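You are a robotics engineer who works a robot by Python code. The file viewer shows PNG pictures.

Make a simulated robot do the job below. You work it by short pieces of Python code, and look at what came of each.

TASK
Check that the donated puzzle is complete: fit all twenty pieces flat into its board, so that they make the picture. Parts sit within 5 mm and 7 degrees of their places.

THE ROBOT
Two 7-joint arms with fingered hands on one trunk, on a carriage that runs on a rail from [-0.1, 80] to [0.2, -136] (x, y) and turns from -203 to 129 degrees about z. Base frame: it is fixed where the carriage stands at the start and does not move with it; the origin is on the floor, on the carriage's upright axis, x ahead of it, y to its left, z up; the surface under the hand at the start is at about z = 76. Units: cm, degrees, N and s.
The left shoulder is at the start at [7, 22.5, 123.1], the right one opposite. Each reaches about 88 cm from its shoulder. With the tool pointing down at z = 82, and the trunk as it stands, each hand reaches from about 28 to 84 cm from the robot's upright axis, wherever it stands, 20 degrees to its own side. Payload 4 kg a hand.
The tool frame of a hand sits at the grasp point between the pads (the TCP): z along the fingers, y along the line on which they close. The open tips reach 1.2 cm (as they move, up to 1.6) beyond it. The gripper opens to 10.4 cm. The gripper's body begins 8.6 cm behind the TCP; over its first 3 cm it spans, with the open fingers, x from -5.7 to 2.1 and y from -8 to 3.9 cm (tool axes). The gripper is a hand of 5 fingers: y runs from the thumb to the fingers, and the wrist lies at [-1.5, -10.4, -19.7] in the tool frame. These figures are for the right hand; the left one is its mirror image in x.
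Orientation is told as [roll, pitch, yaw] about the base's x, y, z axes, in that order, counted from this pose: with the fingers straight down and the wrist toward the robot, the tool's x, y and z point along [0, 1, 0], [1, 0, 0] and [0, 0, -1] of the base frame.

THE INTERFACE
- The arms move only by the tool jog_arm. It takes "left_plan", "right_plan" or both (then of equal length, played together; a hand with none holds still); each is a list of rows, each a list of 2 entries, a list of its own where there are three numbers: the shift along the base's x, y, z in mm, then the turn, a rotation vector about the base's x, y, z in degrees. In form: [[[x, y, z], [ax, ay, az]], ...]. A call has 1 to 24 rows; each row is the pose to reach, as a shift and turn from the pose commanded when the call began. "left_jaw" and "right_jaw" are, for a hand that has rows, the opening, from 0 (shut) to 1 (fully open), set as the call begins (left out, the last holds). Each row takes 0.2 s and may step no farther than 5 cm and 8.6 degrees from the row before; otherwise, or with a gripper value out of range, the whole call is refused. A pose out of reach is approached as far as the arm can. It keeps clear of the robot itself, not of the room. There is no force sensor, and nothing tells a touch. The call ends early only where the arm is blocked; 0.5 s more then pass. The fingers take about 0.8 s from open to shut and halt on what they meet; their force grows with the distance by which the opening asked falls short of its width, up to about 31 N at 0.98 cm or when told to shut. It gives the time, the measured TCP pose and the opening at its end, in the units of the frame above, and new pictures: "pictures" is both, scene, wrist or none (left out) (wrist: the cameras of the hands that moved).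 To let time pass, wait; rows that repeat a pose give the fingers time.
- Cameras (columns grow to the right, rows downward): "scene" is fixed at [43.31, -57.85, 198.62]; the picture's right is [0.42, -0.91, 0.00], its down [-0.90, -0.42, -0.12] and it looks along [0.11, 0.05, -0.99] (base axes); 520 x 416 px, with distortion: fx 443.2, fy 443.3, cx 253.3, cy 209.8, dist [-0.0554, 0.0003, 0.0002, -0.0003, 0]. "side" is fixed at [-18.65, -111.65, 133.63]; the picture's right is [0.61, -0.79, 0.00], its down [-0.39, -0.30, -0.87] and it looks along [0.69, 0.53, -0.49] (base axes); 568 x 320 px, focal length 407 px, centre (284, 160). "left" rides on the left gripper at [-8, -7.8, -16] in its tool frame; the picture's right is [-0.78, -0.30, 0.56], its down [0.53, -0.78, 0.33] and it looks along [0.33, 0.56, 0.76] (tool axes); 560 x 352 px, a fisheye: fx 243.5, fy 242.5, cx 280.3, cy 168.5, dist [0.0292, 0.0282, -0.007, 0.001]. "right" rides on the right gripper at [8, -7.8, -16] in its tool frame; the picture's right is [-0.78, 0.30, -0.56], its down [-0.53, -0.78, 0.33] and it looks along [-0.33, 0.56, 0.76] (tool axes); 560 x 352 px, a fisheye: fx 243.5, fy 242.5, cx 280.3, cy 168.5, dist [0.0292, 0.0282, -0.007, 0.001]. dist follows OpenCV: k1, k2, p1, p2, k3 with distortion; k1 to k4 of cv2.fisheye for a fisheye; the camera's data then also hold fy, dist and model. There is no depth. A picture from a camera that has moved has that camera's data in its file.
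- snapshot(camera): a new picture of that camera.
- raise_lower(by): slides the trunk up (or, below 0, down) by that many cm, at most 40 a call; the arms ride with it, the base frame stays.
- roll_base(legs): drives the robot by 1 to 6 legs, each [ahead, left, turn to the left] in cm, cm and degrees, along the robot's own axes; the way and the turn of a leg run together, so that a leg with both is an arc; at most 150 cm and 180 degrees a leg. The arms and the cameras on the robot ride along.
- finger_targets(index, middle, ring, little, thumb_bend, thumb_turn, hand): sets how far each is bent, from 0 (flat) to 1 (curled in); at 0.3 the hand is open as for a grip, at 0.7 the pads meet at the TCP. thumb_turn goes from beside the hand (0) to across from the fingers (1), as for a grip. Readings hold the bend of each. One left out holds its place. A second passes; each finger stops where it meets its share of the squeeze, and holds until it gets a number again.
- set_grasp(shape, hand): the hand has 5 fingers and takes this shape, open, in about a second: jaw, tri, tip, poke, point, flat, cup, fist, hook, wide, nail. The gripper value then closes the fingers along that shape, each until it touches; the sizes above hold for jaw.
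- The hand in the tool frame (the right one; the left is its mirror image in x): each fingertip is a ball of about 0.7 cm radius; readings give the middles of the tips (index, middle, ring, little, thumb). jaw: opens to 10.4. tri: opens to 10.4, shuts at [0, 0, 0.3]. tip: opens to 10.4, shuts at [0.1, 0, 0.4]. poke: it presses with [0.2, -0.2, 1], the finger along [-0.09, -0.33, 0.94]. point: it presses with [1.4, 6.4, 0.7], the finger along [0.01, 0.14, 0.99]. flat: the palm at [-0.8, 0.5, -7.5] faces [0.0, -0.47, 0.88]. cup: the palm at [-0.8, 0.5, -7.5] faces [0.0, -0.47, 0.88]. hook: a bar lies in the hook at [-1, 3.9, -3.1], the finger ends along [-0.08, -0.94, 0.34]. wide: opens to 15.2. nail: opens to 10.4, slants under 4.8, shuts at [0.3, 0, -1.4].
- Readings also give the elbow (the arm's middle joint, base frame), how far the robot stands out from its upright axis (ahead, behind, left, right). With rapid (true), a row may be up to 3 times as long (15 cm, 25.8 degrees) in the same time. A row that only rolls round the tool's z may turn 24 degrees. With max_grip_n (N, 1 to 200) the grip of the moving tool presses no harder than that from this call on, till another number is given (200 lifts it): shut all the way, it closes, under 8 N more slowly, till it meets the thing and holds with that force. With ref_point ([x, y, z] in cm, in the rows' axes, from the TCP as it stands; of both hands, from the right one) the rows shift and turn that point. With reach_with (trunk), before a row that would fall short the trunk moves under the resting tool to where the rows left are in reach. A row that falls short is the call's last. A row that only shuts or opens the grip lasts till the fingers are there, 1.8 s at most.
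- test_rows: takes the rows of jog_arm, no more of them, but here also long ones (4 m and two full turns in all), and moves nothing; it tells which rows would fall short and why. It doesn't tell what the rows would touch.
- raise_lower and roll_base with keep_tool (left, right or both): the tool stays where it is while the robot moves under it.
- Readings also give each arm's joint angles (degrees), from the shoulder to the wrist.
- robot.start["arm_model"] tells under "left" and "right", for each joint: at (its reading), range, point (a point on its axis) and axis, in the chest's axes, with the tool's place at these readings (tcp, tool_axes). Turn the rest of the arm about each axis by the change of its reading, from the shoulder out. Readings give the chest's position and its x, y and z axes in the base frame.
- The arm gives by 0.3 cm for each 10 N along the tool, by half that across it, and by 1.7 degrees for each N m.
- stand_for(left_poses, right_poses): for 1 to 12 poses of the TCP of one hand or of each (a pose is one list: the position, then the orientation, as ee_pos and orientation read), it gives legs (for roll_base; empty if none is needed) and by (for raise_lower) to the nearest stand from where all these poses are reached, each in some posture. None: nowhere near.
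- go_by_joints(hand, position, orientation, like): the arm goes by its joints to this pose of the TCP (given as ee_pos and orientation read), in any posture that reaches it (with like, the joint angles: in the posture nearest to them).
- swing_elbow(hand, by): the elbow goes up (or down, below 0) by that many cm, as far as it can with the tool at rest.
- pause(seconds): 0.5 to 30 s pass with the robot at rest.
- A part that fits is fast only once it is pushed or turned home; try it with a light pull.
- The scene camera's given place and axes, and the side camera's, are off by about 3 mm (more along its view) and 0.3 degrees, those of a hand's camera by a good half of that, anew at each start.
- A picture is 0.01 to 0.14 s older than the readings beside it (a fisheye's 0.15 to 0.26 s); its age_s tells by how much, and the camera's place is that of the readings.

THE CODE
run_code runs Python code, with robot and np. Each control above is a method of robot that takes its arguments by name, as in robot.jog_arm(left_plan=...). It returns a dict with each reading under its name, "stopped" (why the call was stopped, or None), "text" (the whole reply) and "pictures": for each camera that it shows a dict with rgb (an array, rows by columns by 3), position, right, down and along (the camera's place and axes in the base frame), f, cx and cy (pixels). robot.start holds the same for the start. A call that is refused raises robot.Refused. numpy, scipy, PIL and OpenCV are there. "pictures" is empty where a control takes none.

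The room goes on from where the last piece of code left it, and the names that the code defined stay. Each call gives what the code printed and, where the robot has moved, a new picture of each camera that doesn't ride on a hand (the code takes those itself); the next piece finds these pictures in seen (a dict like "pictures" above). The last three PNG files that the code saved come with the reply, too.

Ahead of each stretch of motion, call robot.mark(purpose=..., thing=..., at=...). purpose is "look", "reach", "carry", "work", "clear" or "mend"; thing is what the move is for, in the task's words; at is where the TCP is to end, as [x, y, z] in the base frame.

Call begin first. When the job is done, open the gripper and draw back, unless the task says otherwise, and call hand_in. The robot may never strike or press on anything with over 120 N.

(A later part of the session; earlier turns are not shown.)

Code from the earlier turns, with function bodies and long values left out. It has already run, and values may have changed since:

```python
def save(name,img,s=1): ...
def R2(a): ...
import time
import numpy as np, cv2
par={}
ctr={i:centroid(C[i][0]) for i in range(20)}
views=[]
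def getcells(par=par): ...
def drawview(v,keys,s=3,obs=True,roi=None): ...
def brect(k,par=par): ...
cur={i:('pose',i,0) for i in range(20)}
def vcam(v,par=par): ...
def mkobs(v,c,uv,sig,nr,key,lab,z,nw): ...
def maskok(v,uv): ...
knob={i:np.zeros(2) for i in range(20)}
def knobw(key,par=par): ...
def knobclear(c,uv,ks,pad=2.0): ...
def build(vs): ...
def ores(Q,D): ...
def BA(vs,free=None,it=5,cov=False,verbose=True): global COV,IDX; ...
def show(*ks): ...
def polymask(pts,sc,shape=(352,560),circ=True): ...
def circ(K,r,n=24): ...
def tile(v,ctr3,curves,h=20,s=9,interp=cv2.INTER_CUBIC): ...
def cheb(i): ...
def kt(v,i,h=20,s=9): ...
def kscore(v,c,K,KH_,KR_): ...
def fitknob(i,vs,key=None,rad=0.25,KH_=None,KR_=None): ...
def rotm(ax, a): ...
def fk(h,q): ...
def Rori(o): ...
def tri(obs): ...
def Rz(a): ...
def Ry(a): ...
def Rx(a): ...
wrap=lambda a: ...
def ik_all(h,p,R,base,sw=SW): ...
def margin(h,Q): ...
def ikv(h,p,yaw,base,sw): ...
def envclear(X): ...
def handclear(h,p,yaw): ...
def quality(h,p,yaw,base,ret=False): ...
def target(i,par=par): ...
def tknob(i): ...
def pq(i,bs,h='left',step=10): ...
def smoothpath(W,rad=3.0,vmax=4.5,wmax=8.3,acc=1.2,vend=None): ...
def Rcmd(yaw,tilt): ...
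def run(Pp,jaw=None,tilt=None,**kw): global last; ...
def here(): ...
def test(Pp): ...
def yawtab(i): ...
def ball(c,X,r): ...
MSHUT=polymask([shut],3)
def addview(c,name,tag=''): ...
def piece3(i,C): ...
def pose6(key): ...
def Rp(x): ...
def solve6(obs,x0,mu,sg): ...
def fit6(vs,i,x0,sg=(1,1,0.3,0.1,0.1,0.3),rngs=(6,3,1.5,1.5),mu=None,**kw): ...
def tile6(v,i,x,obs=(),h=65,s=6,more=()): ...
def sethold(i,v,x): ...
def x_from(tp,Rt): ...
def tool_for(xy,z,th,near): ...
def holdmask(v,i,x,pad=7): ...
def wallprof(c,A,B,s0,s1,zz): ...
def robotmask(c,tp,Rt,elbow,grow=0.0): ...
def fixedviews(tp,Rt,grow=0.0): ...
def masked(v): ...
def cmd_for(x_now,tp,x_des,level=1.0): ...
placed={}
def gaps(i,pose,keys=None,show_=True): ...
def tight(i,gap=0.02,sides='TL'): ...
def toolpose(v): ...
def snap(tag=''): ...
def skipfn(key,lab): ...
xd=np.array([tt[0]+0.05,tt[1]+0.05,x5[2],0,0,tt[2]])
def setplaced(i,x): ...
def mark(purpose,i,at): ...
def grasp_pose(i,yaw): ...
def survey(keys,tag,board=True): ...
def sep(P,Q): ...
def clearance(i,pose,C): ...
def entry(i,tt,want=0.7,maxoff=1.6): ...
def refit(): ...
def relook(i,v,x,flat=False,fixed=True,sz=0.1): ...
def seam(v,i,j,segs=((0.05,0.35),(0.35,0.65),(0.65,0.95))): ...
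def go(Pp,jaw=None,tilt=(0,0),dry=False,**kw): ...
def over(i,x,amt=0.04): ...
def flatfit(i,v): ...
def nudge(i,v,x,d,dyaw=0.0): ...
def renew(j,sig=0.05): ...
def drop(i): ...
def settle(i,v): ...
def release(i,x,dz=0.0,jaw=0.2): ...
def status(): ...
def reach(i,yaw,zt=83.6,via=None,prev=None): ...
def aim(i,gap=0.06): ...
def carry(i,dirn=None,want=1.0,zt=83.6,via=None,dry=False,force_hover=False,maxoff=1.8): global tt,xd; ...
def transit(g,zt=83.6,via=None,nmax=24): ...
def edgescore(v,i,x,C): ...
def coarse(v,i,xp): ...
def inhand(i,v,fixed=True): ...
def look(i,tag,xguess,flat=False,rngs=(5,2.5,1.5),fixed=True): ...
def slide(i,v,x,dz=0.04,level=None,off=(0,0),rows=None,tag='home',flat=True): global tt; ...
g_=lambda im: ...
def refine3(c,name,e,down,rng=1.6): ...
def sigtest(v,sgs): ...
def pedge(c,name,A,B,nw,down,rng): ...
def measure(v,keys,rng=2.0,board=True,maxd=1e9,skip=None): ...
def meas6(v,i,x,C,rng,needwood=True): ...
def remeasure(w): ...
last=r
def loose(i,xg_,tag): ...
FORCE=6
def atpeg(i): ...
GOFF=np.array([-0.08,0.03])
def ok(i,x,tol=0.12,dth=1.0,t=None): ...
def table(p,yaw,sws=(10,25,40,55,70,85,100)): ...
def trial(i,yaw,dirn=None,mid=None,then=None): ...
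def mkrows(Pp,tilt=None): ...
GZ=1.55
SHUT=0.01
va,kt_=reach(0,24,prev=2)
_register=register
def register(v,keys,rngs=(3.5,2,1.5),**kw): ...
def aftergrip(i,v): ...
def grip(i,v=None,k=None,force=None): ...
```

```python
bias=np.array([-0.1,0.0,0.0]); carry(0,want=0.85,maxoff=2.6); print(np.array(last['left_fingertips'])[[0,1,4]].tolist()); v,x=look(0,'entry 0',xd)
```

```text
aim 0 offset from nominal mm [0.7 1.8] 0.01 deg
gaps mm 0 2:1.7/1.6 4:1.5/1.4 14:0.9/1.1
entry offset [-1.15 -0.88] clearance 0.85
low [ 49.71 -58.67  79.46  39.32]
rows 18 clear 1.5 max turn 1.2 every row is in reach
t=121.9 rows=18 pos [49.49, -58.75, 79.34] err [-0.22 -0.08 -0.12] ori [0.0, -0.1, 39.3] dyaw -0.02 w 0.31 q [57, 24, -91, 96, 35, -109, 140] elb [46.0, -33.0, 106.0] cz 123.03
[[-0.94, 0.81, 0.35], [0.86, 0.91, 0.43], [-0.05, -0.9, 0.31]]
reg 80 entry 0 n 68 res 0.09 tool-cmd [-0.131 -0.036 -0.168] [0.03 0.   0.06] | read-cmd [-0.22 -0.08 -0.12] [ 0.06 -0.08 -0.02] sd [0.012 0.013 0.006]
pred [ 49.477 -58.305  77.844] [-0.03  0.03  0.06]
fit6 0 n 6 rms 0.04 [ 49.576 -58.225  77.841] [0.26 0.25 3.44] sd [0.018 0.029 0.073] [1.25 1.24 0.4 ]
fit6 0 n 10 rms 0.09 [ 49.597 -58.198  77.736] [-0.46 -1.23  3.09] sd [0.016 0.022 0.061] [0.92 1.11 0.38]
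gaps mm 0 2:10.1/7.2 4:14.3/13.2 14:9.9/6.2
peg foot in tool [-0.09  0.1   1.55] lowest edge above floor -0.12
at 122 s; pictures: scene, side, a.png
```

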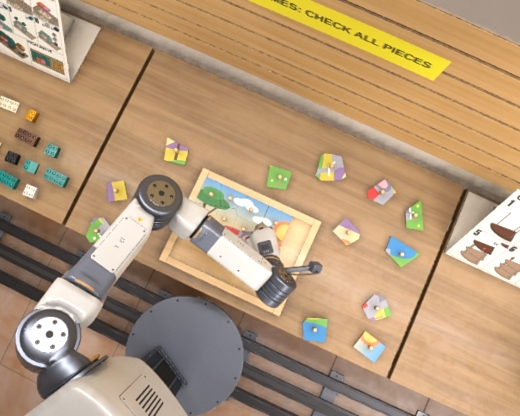

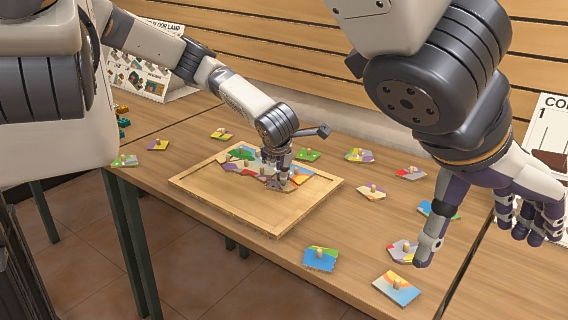

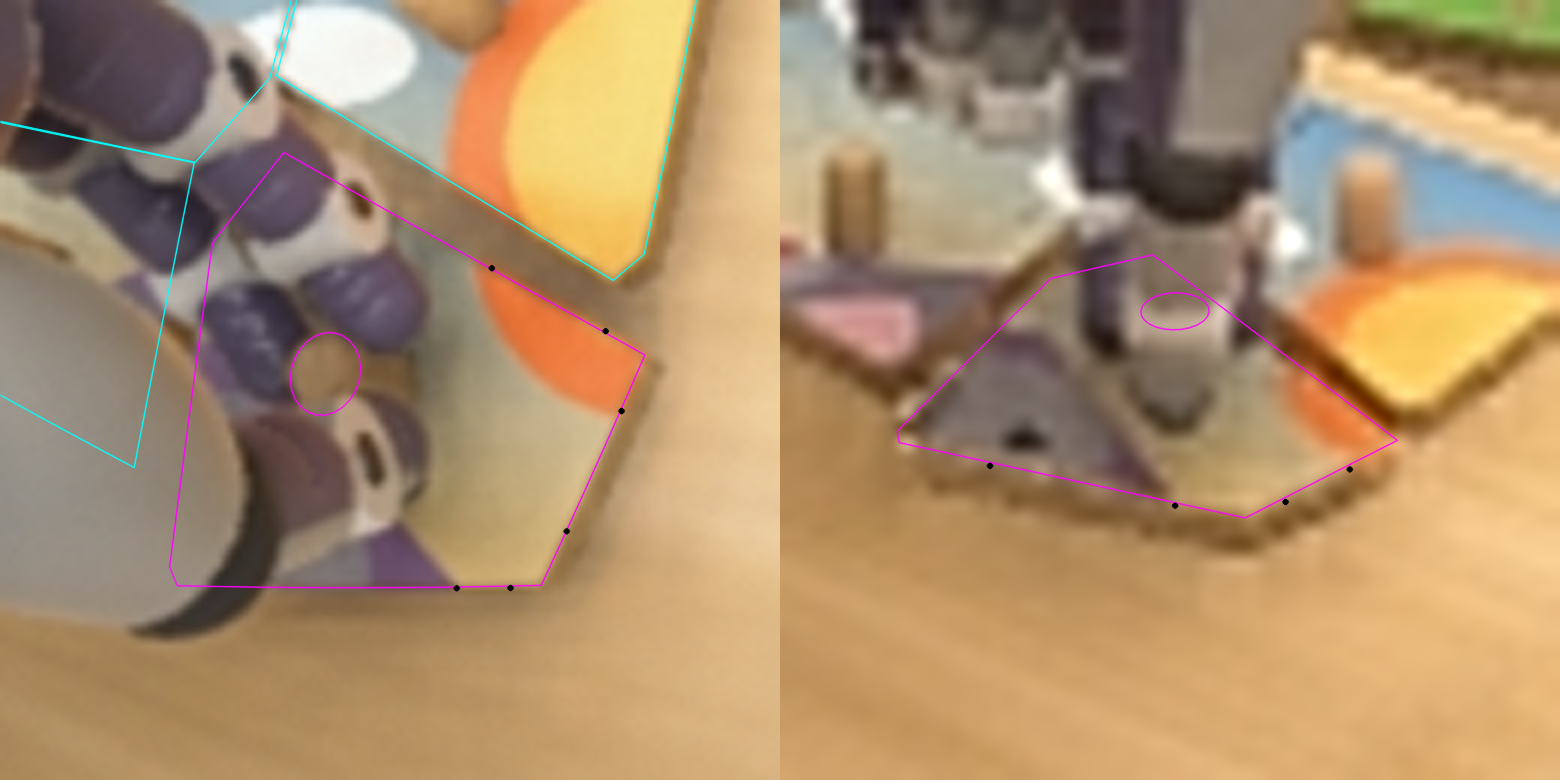

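```python
x=np.array([49.59,-58.205,77.775,*np.radians([0,-0.3,3.2])]); v,x=slide(0,v,x,dz=0.09,off=(0.07,0.07),level=0)
if ok(0,x): vr=release(0,x); status()
```

```text
aim 0 offset from nominal mm [0.7 1.8] 0.01 deg
step [ 1.11  0.89  0.08 -3.19] tilt [ 0. -0.]
peg foot in tool [-0.089  0.088  1.512]
t=122.9 rows=3 pos [50.75, -57.81, 79.47] err [-0.07 -0.03 -0.06] ori [-0.1, -0.1, 36.2] dyaw 0.08 w 0.33 q [58, 26, -92, 98, 34, -107, 137] elb [46.0, -32.0, 106.0] cz 123.03
[[-0.94, 0.81, 0.35], [0.86, 0.91, 0.43], [0.03, -1.03, 0.3]]
reg 81 home 0 n 60 res 0.09 tool-cmd [-0.092 -0.171 -0.164] [-0.03 -0.04  0.34] | read-cmd [-0.07 -0.03 -0.06] [-0.04 -0.14  0.08] sd [0.012 0.013 0.006]
pred [ 50.766 -57.452  77.855] [-0.05 -0.34  0.29]
fit6 0 n 4 rms 0.03 [ 50.734 -57.446  77.859] [-0.14 -0.3  -0.02] sd [0.017 0.024 0.037] [0.61 0.63 0.36]
gaps mm 0 2:2.3/2.3 4:1.5/1.5 14:-0.1/0.2
aim 0 offset from nominal mm [0.7 1.8] 0.01 deg
from aim mm [ 0.8 -0.6] from nominal [1.4 1.2] -0.03 deg height 0.10
t=124.2 rows=1 pos [50.79, -57.8, 79.45] err [-0.03 -0.02 -0.08] ori [-0.1, -0.1, 36.2] dyaw 0.08 w 2.18 q [58, 26, -92, 98, 34, -107, 137] elb [46.0, -32.0, 106.0] cz 123.03
reg 82 released 0 n 60 res 0.11 tool-cmd [-0.002 -0.087 -0.123] [-0.01 -0.09  0.17] | read-cmd [-0.03 -0.02 -0.08] [-0.04 -0.14  0.08] sd [0.012 0.013 0.006]
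neighbours moved mm {2: [0.0, 0.0, 0.0], 4: [0.0, -0.0, -0.0], 14: [-0.1, 0.1, 0.0]}
shift on release mm [0.1 0.8] -0.08 deg
gaps mm 0 2:1.5/1.5 4:0.8/0.8 14:-0.0/0.3
off nominal mm/deg 15:(0.6,0.4,-0.0) 1:(0.5,1.5,-0.1) 4:(0.5,2.2,-0.2) 14:(0.5,2.3,0.2) 9:(1.1,0.5,-0.2) 3:(1.1,1.2,0.3) 2:(1.5,2.3,-0.1) 0:(1.5,2.0,-0.1)
at 124 s; pictures: scene, side, a.png, b.png
```

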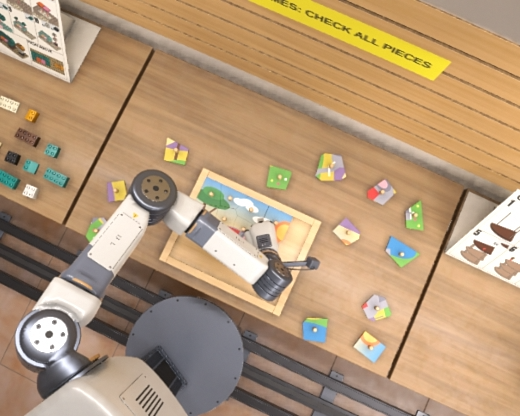

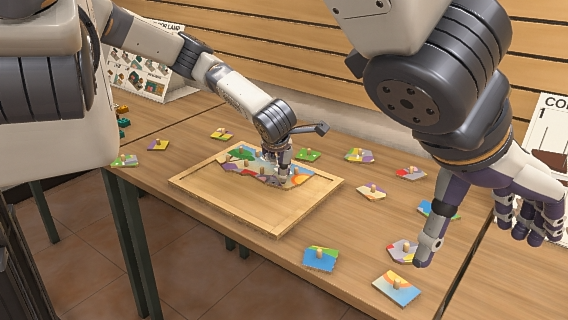

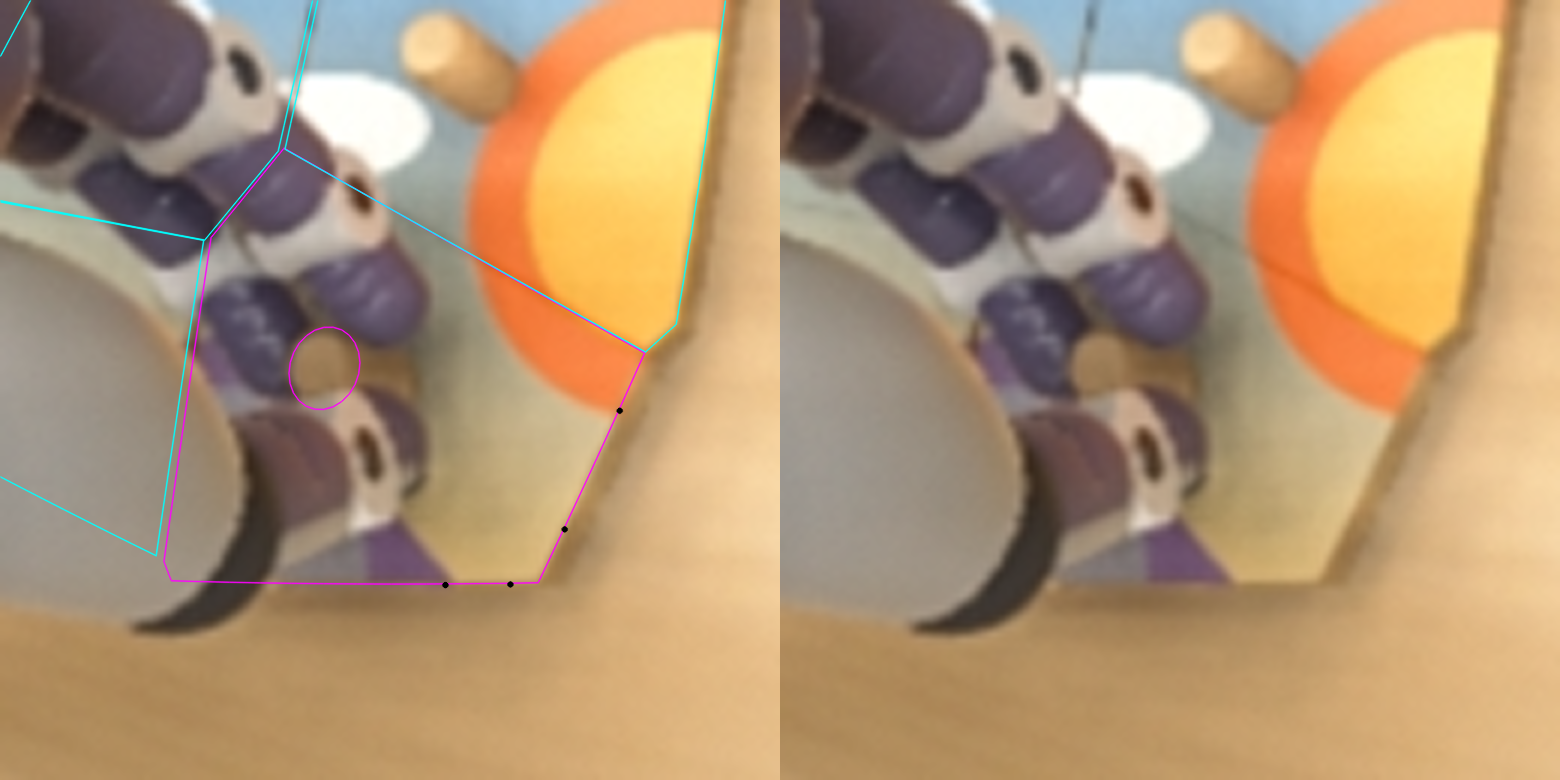

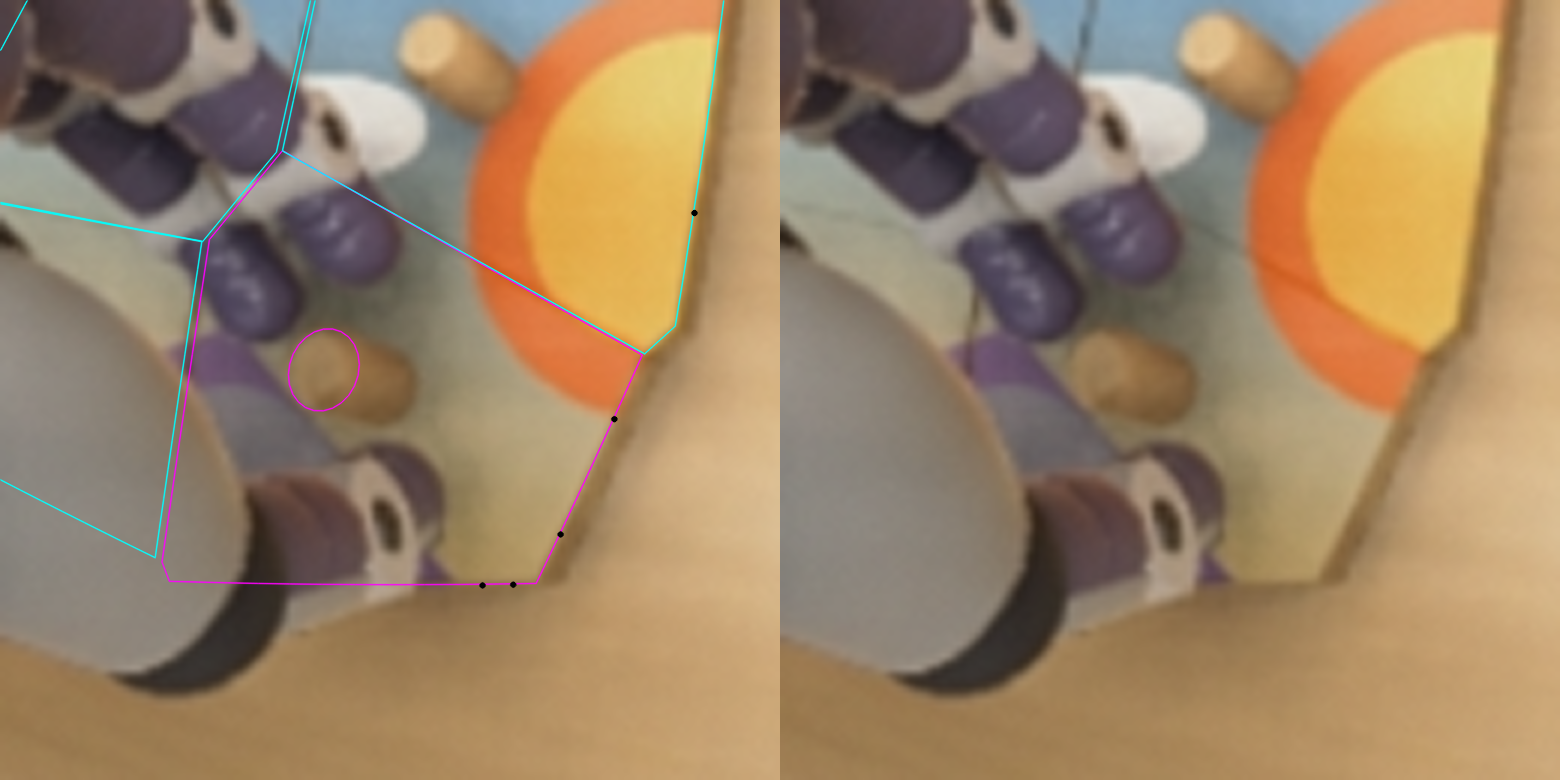

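```python
for a,b in((45,45),(30,30),(-70,-80),(-30,-60)): trial(10,a,then=(8,b))
for i in(13,17,5,6,19): print(i,yawtab(i))
def overview(fn='a.png',s=24):
    C=getcells(); bx,by,_=par['board']; im=np.full((int(26*s),int(34*s),3),255,np.uint8); T=lambda P:np.round(np.c_[(by+17-P[:,1])*s,(bx+13-P[:,0])*s]*16).astype(np.int32)
    cv2.polylines(im,[T(brect('bin'))],True,(0,0,255),1,cv2.LINE_AA,4)
    for i in range(20):
        x,y,th=par[placed[i]] if i in placed else target(i); P=(C[i][0]-ctr[i])@R2(th).T+[x,y]
        if i in placed: cv2.fillPoly(im,[T(P)],(200,230,200),cv2.LINE_AA,4)
        cv2.polylines(im,[T(P)],True,(0,0,0),1,cv2.LINE_AA,4); k=T((R2(th)@knob[i]+[x,y])[None])[0]//16; cv2.circle(im,tuple(k),int(.57*s),(150,100,0),1); cv2.putText(im,str(i),tuple(k+[15,0]),0,.6,(200,0,0),2)
    save(fn,im)
overview()
```

```text
10 45 -> 27 None clear 16.1 every row is in reach
10 30 -> 12 None clear 15.6 every row is in reach
10 -70 -> -88 None clear 13.7 every row is in reach
10 -30 -> -48 None clear 13.4 every row is in reach
13 -90:27 -80:27 -70:31 -60:29 -50:33 -40:34 -30:31 -20:28 -10:25 0:23 10:21 20:19 30:18 40:18 50:19 60:20 70:21 80:17 90:14 100:11 110:8
17 -90:15 -80:14 -70:13 -60:12 -50:13 -40:14 -30:15 -20:15 -10:11 0:9 10:3 30:0 40:5 50:7 60:7 70:8 80:9 90:10 100:10 110:3
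5 -50:10 -40:15 -30:11 -20:8 -10:1
6 
19 -90:7 -80:7 -70:6 -60:5 -50:2
at 124 s; pictures: scene, side, a.png
```

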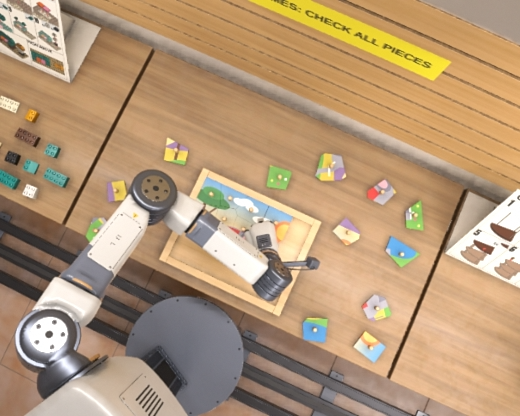

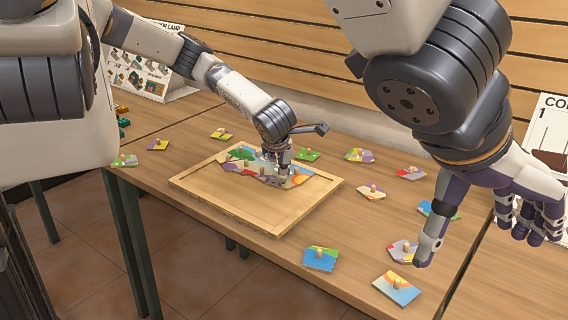

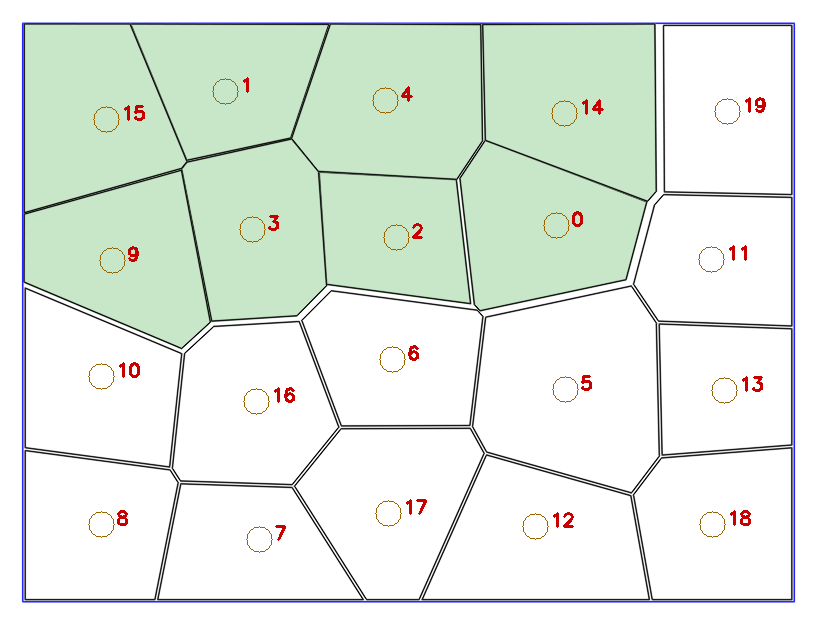

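```python
bias=np.array([0.0,0.0,-0.17]); va,kt_=reach(10,-70,prev=0)
```

```text
rows 18 clear 18.9 max turn 8.0 every row is in reach
t=128.3 rows=18 pos [62.55, -24.52, 78.37] err [ 0.04 -0.01 -0.09] ori [0.0, 0.2, -70.1] dyaw -0.10 w 2.22 q [67, 80, -110, 80, 148, -31, -87] elb [38.0, -6.0, 119.0] cz 123.02
reg 83 around 10 n 52 res 0.14 tool-cmd [ 0.044 -0.134  0.063] [ 0.09  0.24 -0.06] | read-cmd [ 0.04 -0.01 -0.09] [ 0.19  0.07 -0.1 ] sd [0.011 0.014 0.008]
peg shift [-0.09 -0.01] peg foot in tool [-0.157 -0.129  1.784] tips [[-0.94, 1.78, 0.47], [0.9, 1.77, 0.41], [0.02, -1.86, 0.28]]
board moved? [0.002 0.012] 0.022 deg sd [0.0096 0.0099 0.0007]
N 3154 robust chi 0.53 sc78:10/0.08px le80:68/0.07px le82:64/0.08px le83:52/0.14px si84:12/0.05px sc85:10/0.07px
zt 76.739 zr 77.519 zb 77.761 g 0.057 HW [23.921 31.93 ] bin [24.11 32.15] cam [ 0.0103 -0.0479 -0.4518 -0.0013 -0.0022 -0.0008]
gaps mm 0 2:1.5/1.7 4:0.8/0.8 14:-0.3/0.3
off nominal mm/deg 15:(0.6,0.5,0.0) 1:(0.5,1.5,-0.1) 4:(0.5,2.3,-0.2) 14:(0.5,2.3,0.2) 9:(1.2,0.6,-0.0) 3:(1.1,1.3,0.3) 2:(1.5,2.4,-0.1) 0:(1.6,2.0,-0.3) 
reg 83 around 10 n 52 res 0.14 tool-cmd [ 0.043 -0.132  0.067] [ 0.11  0.23 -0.06] | read-cmd [ 0.04 -0.01 -0.09] [ 0.19  0.07 -0.1 ] sd [0.01  0.014 0.008]
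peg foot in tool [-0.16 -0.13  1.79]
at 128 s; pictures: scene, side, a.png
```

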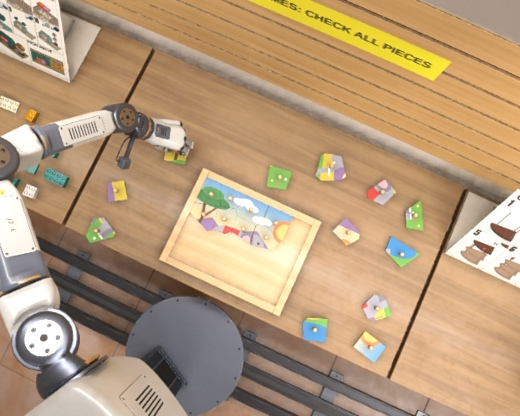

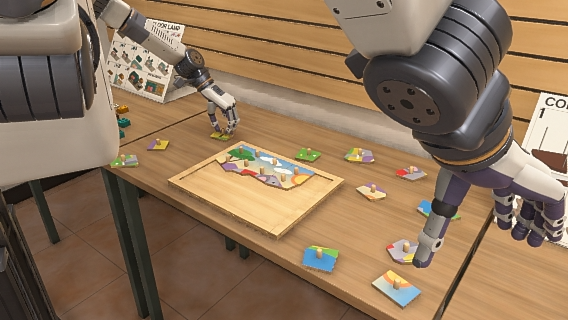

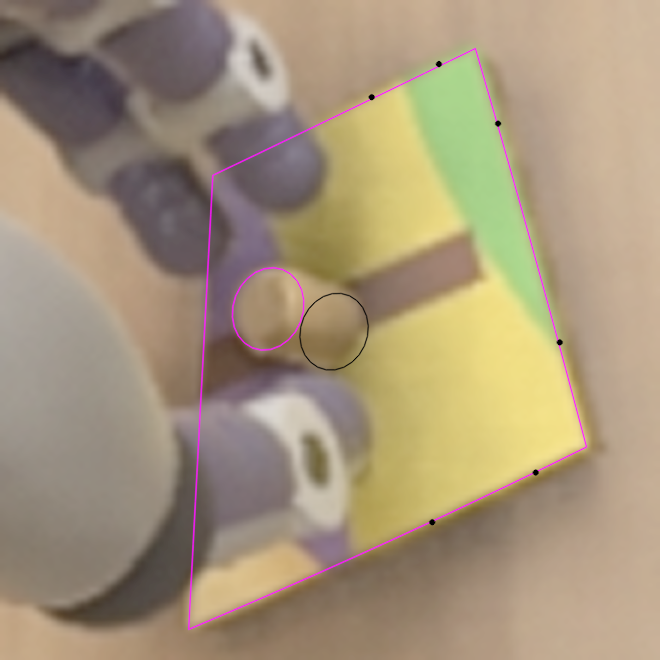

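```python
def grip(i,v=None,k=None,force=None):
    if k is not None:
        e=k-np.r_[GOFF,GZ]
        if abs(e[0])>0.19 or abs(e[1])>0.3 or not -0.13<e[2]<0.075:
            d=v['Rt']@e; d[2]*=0.8 if d[2]>0 else 1.1; print('correct',d.round(2)); run(np.array([here()+[*(d*[1.1,1.1,1]),0]]))
    r=run(np.array([here()]),jaw=SHUT,max_grip_n=force or FORCE); print(np.array(r['left_fingertips'])[[0,1,4]].tolist(),r['left_bend'])
    return aftergrip(i,snap('grip %d'%i))
vg,xg=grip(10,va,kt_)
```

```text
correct [-0.13  0.12 -0.26]
t=128.8 rows=1 pos [62.4, -24.34, 78.09] err [ 0.03  0.04 -0.11] ori [0.0, 0.2, -70.0] dyaw 0.00 w 2.22 q [66, 80, -109, 79, 148, -31, -88] elb [39.0, -5.0, 119.0] cz 123.02
t=130.1 rows=1 pos [62.42, -24.34, 78.13] err [ 0.05  0.04 -0.07] ori [0.0, 0.2, -70.1] dyaw -0.10 w 0.33 q [66, 80, -109, 79, 148, -31, -87] elb [38.0, -5.0, 119.0] cz 123.02
[[-0.92, 0.82, 0.38], [0.82, 0.92, 0.51], [0.0, -1.12, 0.25]] [0.68, 0.69, 0.95, 0.96, 0.68, 1.0]
reg 86 grip 10 n 44 res 0.07 tool-cmd [ 0.01  -0.074 -0.164] [ 0.3   0.13 -0.05] | read-cmd [ 0.05  0.04 -0.07] [ 0.19  0.07 -0.1 ] sd [0.011 0.02  0.009]
fit6 10 n 8 rms 0.05 [ 61.924 -24.365  76.745] [-0.25  0.05 16.87] sd [0.011 0.007 0.018] [0.27 0.36 0.17]
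moved by [-0.09  0.18  0.01] [-0.2  0.1 -1.5]
peg foot in tool [-0.09  -0.073  1.29 ]
at 130 s; pictures: scene, side, b.png
```

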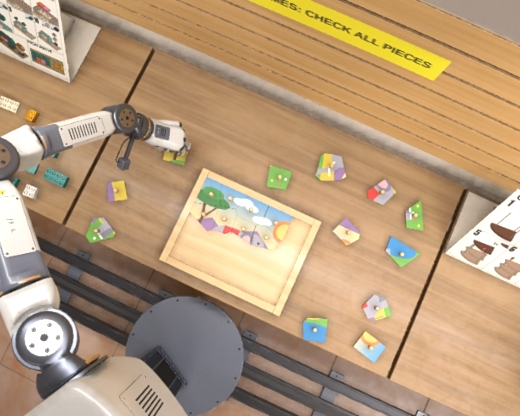

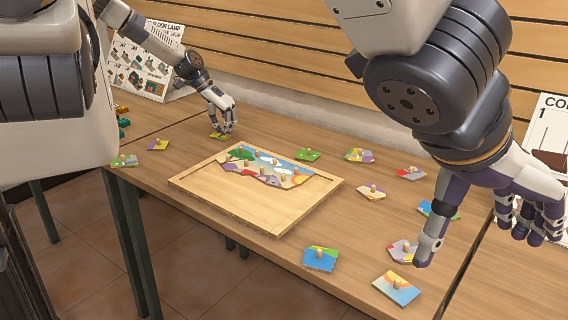

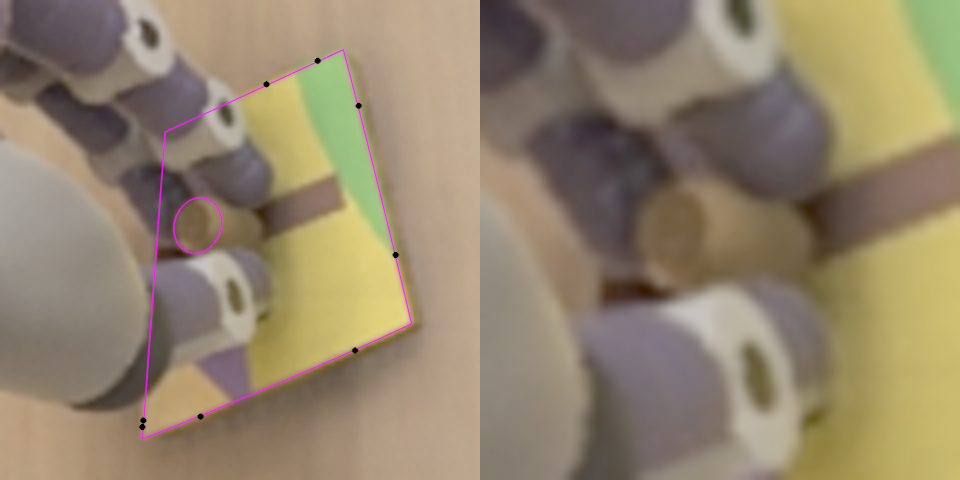

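```python
bias=np.array([0.0,-0.05,-0.1]); carry(10,want=0.85,maxoff=2.6); print(np.array(last['left_fingertips'])[[0,1,4]].tolist())
v0=snap('entry 10 early'); time.sleep(0.5); v1=snap('entry 10')
for w in(v0,v1):
    w['mask']=holdmask(w,10,xd,pad=14); register(w,[k for j,k in cur.items() if j!=10],rngs=(5,2.5,1.5),skip=skipfn); print(w['c'].get('age_s'))
v=v1; x=inhand(10,v)
```

```text
aim 10 offset from nominal mm [1.1 0.4] -0.00 deg
gaps mm 10 L:0.7/0.7 9:1.2/1.1
entry offset [-1.19 -0.91] clearance 0.86
low [ 43.45 -39.81  79.4  -86.93]
rows 11 clear 19.0 max turn 2.8 every row is in reach
t=132.8 rows=11 pos [43.47, -39.62, 79.43] err [0.02 0.19 0.03] ori [0.0, 0.0, -86.8] dyaw 0.13 w 0.58 q [67, 80, -115, 119, 76, -16, -24] elb [38.0, -5.0, 119.0] cz 123.37
[[-0.84, 0.94, 0.27], [0.86, 0.74, 0.39], [-0.02, -1.04, 0.28]]
reg 87 entry 10 early n 66 res 0.10 tool-cmd [ 0.015  0.118 -0.039] [0.04 0.09 0.12] | read-cmd [0.02 0.19 0.03] [0.   0.   0.13] sd [0.023 0.015 0.013]
0.188
reg 88 entry 10 n 66 res 0.10 tool-cmd [ 0.015  0.118 -0.039] [0.04 0.1  0.12] | read-cmd [0.02 0.19 0.03] [0.   0.   0.13] sd [0.022 0.015 0.013]
0.188
fit6 10 n 6 rms 0.02 [ 43.036 -39.695  78.068] [ 1.26  1.49 10.2 ] sd [0.022 0.031 0.078] [0.51 0.69 0.23]
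fit6 10 n 12 rms 0.29 [ 43.002 -39.648  78.188] [ 1.99  1.27 10.35] sd [0.014 0.02  0.052] [0.34 0.67 0.22]
gaps mm 10 L:14.8/2.8 9:17.3/4.6
peg foot in tool [-0.13  0.03  1.19] lowest edge above floor 0.27
at 133 s; pictures: scene, side, a.png
```

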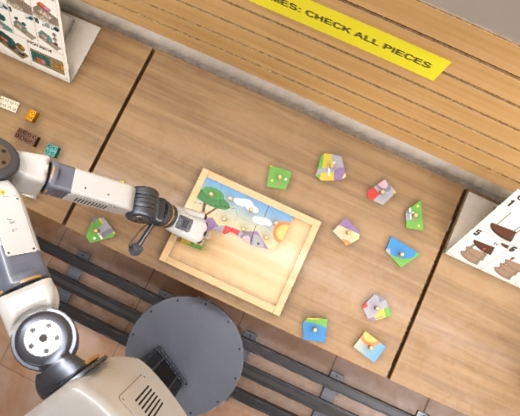

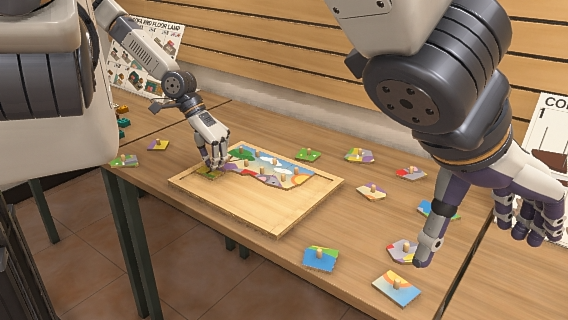

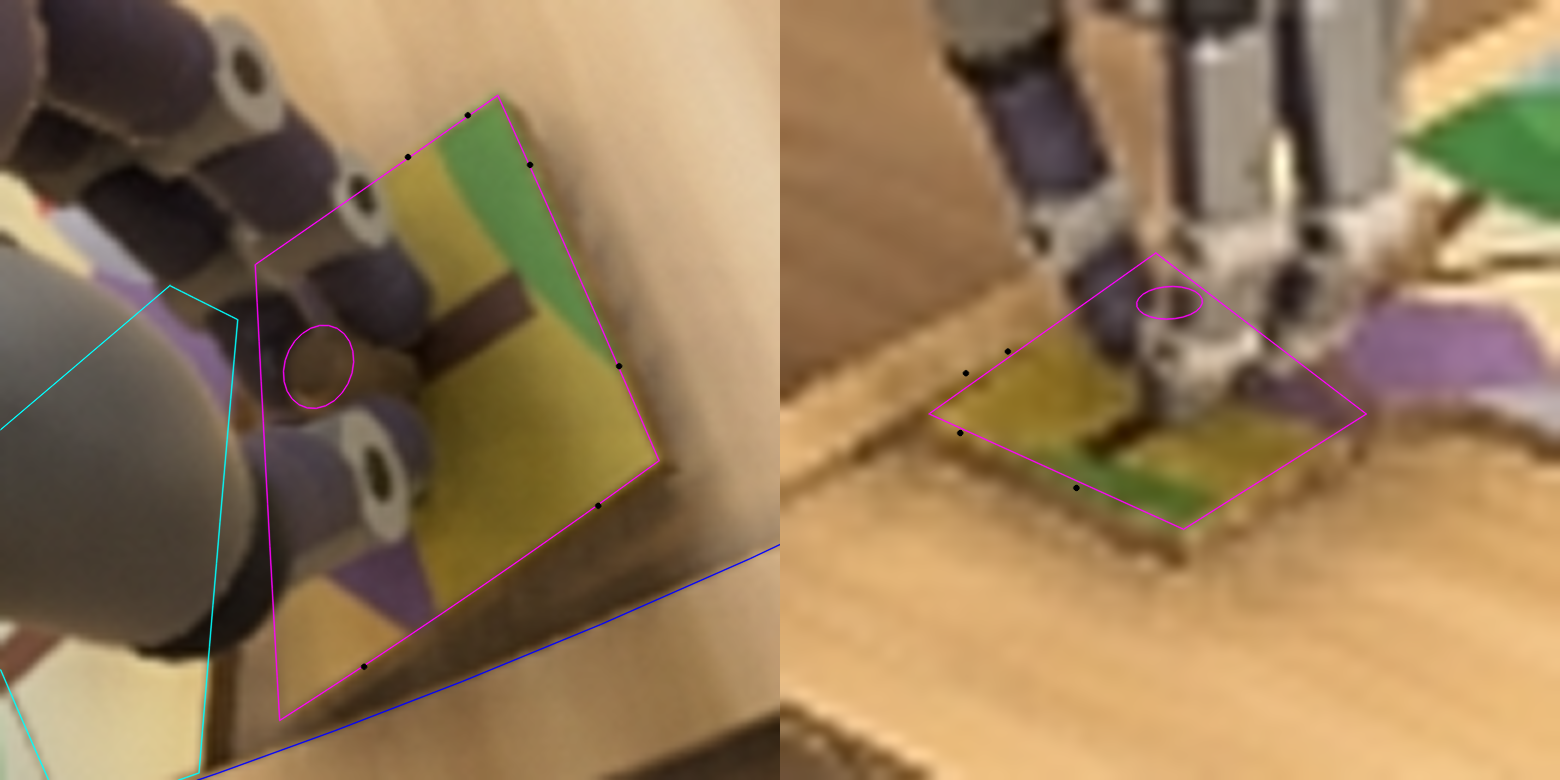

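```python
x=np.array([43.03,-39.69,78.08,*np.radians([1.3,1.3,10.25])]); v,x=slide(10,v,x,dz=0.09,off=(0.1,0.04),level=0.6)
if ok(10,x): vr=release(10,x,dz=0.08); status()
```

```text
aim 10 offset from nominal mm [1.1 0.4] -0.00 deg
step [  1.28   0.93  -0.22 -10.25] tilt [-1.  -0.5]
peg foot in tool [-0.101  0.072  1.292]
t=133.9 rows=3 pos [44.71, -38.79, 79.15] err [-0.02  0.09 -0.03] ori [0.4, -1.1, -97.1] dyaw 0.08 w 0.5 q [67, 79, -113, 114, 107, -22, -62] elb [38.0, -6.0, 120.0] cz 123.37
[[-0.84, 0.94, 0.27], [0.86, 0.74, 0.39], [0.03, -1.11, 0.33]]
reg 89 home 10 n 64 res 0.06 tool-cmd [ 0.005  0.055 -0.118] [0.06 0.29 0.27] | read-cmd [-0.02  0.09 -0.03] [-0.15  0.27  0.08] sd [0.021 0.012 0.011]
pred [ 44.314 -38.766  77.774] [0.52 0.72 0.15]
fit6 10 n 6 rms 0.04 [ 44.322 -38.801  77.761] [ 0.02  0.   -0.29] sd [0.007 0.012 0.01 ] [0.21 0.22 0.2 ]
gaps mm 10 L:1.1/1.4 9:-0.2/0.2
aim 10 offset from nominal mm [1.1 0.4] -0.00 deg
from aim mm [ 0.9 -0.6] from nominal [ 2.1 -0.1] -0.28 deg height 0.00
t=135.4 rows=1 pos [44.7, -38.83, 79.14] err [-0.03  0.05 -0.12] ori [0.4, -1.0, -97.1] dyaw 0.08 w 2.05 q [67, 79, -113, 114, 107, -22, -62] elb [38.0, -6.0, 120.0] cz 123.37
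reg 90 released 10 n 64 res 0.06 tool-cmd [-0.016  0.019 -0.097] [0.1  0.29 0.05] | read-cmd [-0.03  0.05 -0.12] [-0.05  0.26  0.08] sd [0.021 0.012 0.011]
neighbours moved mm {9: [-0.0, -0.0, -0.0]}
shift on release mm [-0.8  0.5] -0.21 deg
gaps mm 10 L:0.5/1.1 9:0.6/1.2
off nominal mm/deg 15:(0.6,0.5,0.0) 1:(0.5,1.5,-0.1) 4:(0.5,2.3,-0.2) 14:(0.5,2.3,0.2) 9:(1.2,0.6,-0.0) 3:(1.1,1.3,0.3) 2:(1.5,2.4,-0.1) 0:(1.6,2.0,-0.3) 10:(1.3,0.4,-0.5)
at 135 s; pictures: scene, side, a.png, b.png
```

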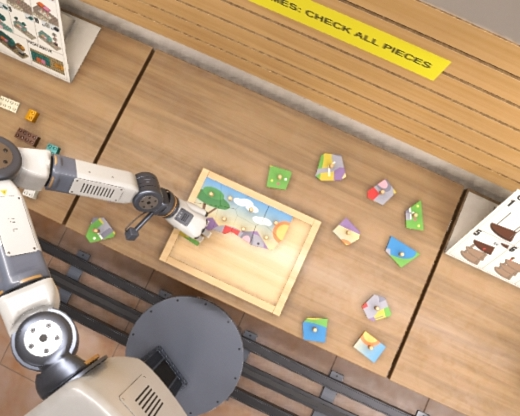

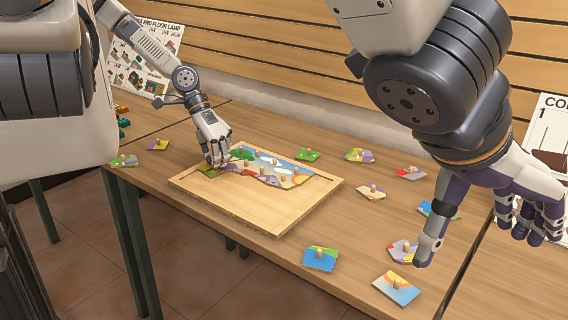

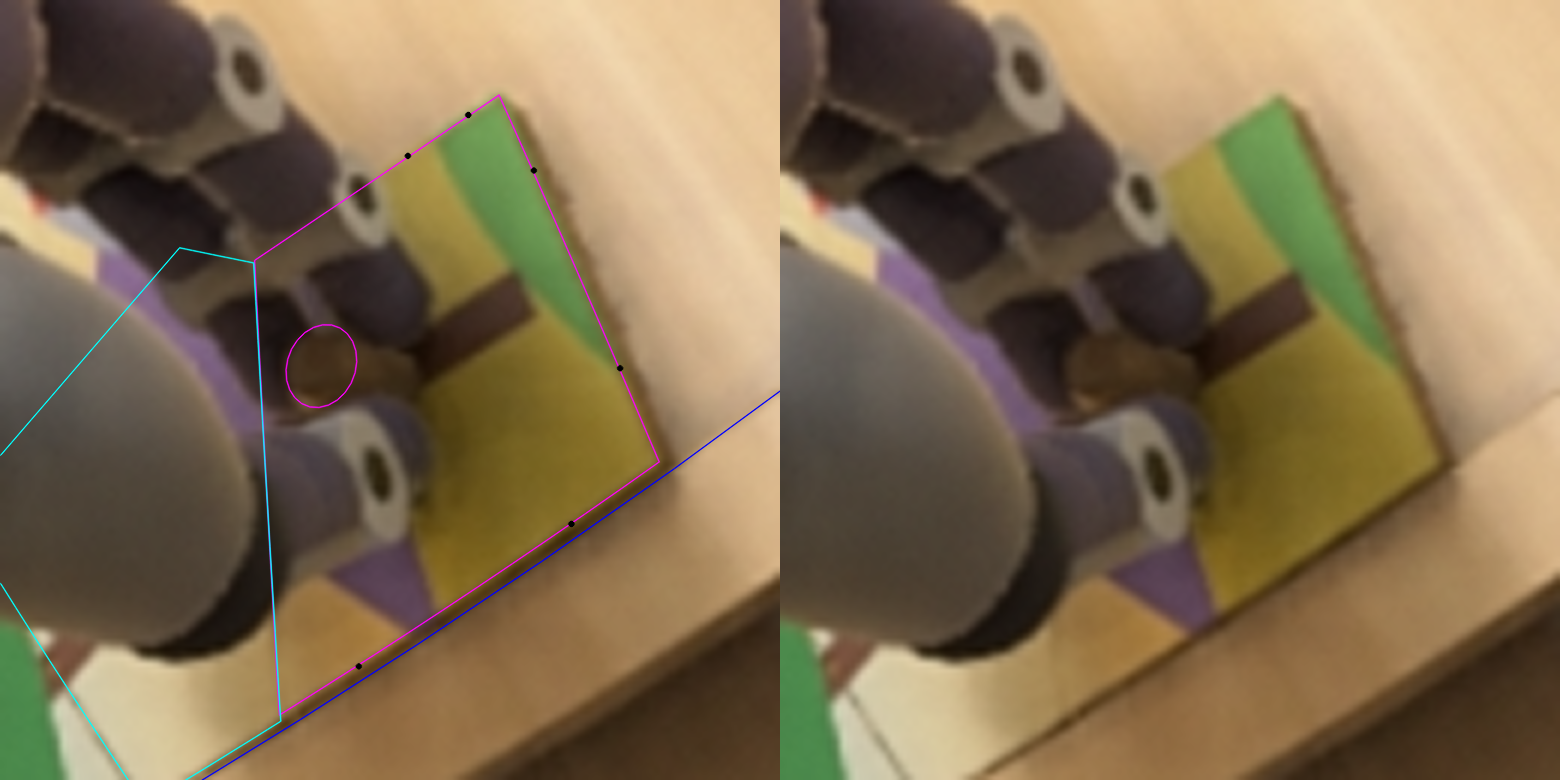

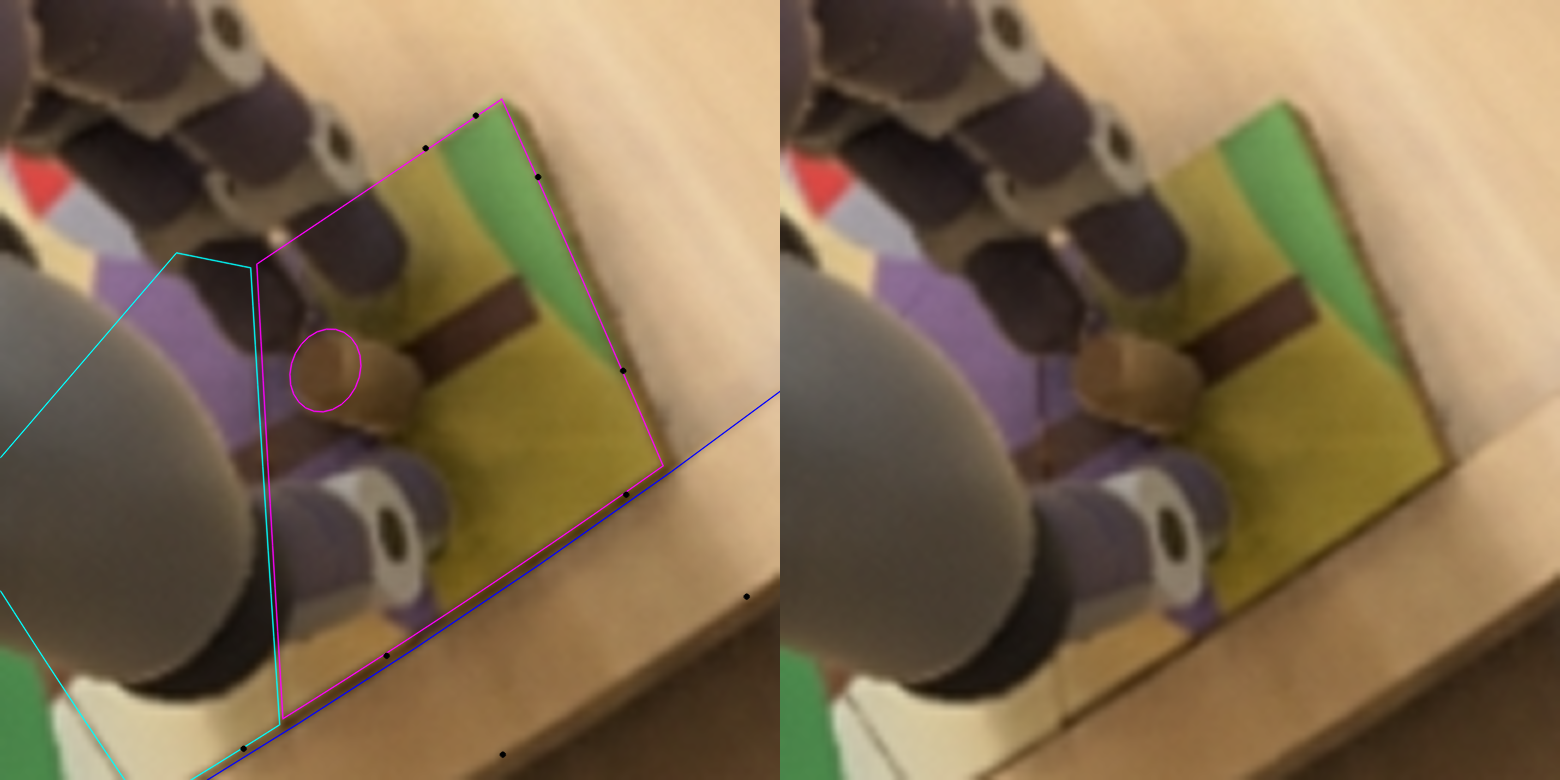

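```python
_save=save
def save(fn,im,mw=1100):
    if im.shape[1]>mw: im=cv2.resize(im,None,fx=mw/im.shape[1],fy=mw/im.shape[1],interpolation=cv2.INTER_AREA)
    _save(fn,im)
bias=np.array([0.0,-0.05,-0.1]); va,kt_=reach(8,-85,prev=10)
```

```text
rows 11 clear 14.0 max turn 2.0 every row is in reach
t=138.2 rows=11 pos [67.82, -53.96, 78.21] err [ 0.01  0.01 -0.18] ori [-0.2, 0.1, -85.2] dyaw -0.20 w 2.05 q [70, 42, -101, 61, 126, -36, -63] elb [49.0, -24.0, 114.0] cz 123.05
reg 91 around 8 n 68 res 0.10 tool-cmd [ 0.018 -0.132 -0.273] [ 0.1   0.39 -0.13] | read-cmd [ 0.01  0.01 -0.18] [ 0.08  0.21 -0.2 ] sd [0.008 0.014 0.011]
peg shift [-0.06  0.06] peg foot in tool [-0.132 -0.117  1.379] tips [[-0.99, 1.71, 0.37], [0.89, 1.83, 0.34], [0.04, -1.87, 0.26]]
board moved? [0.   0.01] 0.014 deg sd [0.01   0.01   0.0008]
N 3438 robust chi 0.53 le87:66/0.10px le88:66/0.11px le90:70/0.06px le91:68/0.09px si92:8/0.16px sc93:6/0.29px
zt 76.737 zr 77.517 zb 77.756 g 0.057 HW [23.923 31.931] bin [24.11  32.149] cam [ 0.0032 -0.052  -0.4526 -0.0013 -0.0024 -0.0008]
gaps mm 10 L:0.5/1.1 9:0.5/1.1
off nominal mm/deg 15:(0.6,0.4,0.0) 1:(0.5,1.5,-0.1) 4:(0.5,2.3,-0.2) 14:(0.5,2.3,0.2) 9:(1.1,0.5,-0.0) 3:(1.2,1.3,0.3) 2:(1.3,2.4,-0.1) 0:(1.8,2.0,-0.1) 10:(1.3,0.3,-0.5) 
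reg 91 around 8 n 68 res 0.09 tool-cmd [ 0.013 -0.123 -0.262] [ 0.12  0.35 -0.13] | read-cmd [ 0.01  0.01 -0.18] [ 0.08  0.21 -0.2 ] sd [0.008 0.014 0.01 ]
peg foot in tool [-0.13 -0.1   1.39]
at 138 s; pictures: scene, side, a.png
```

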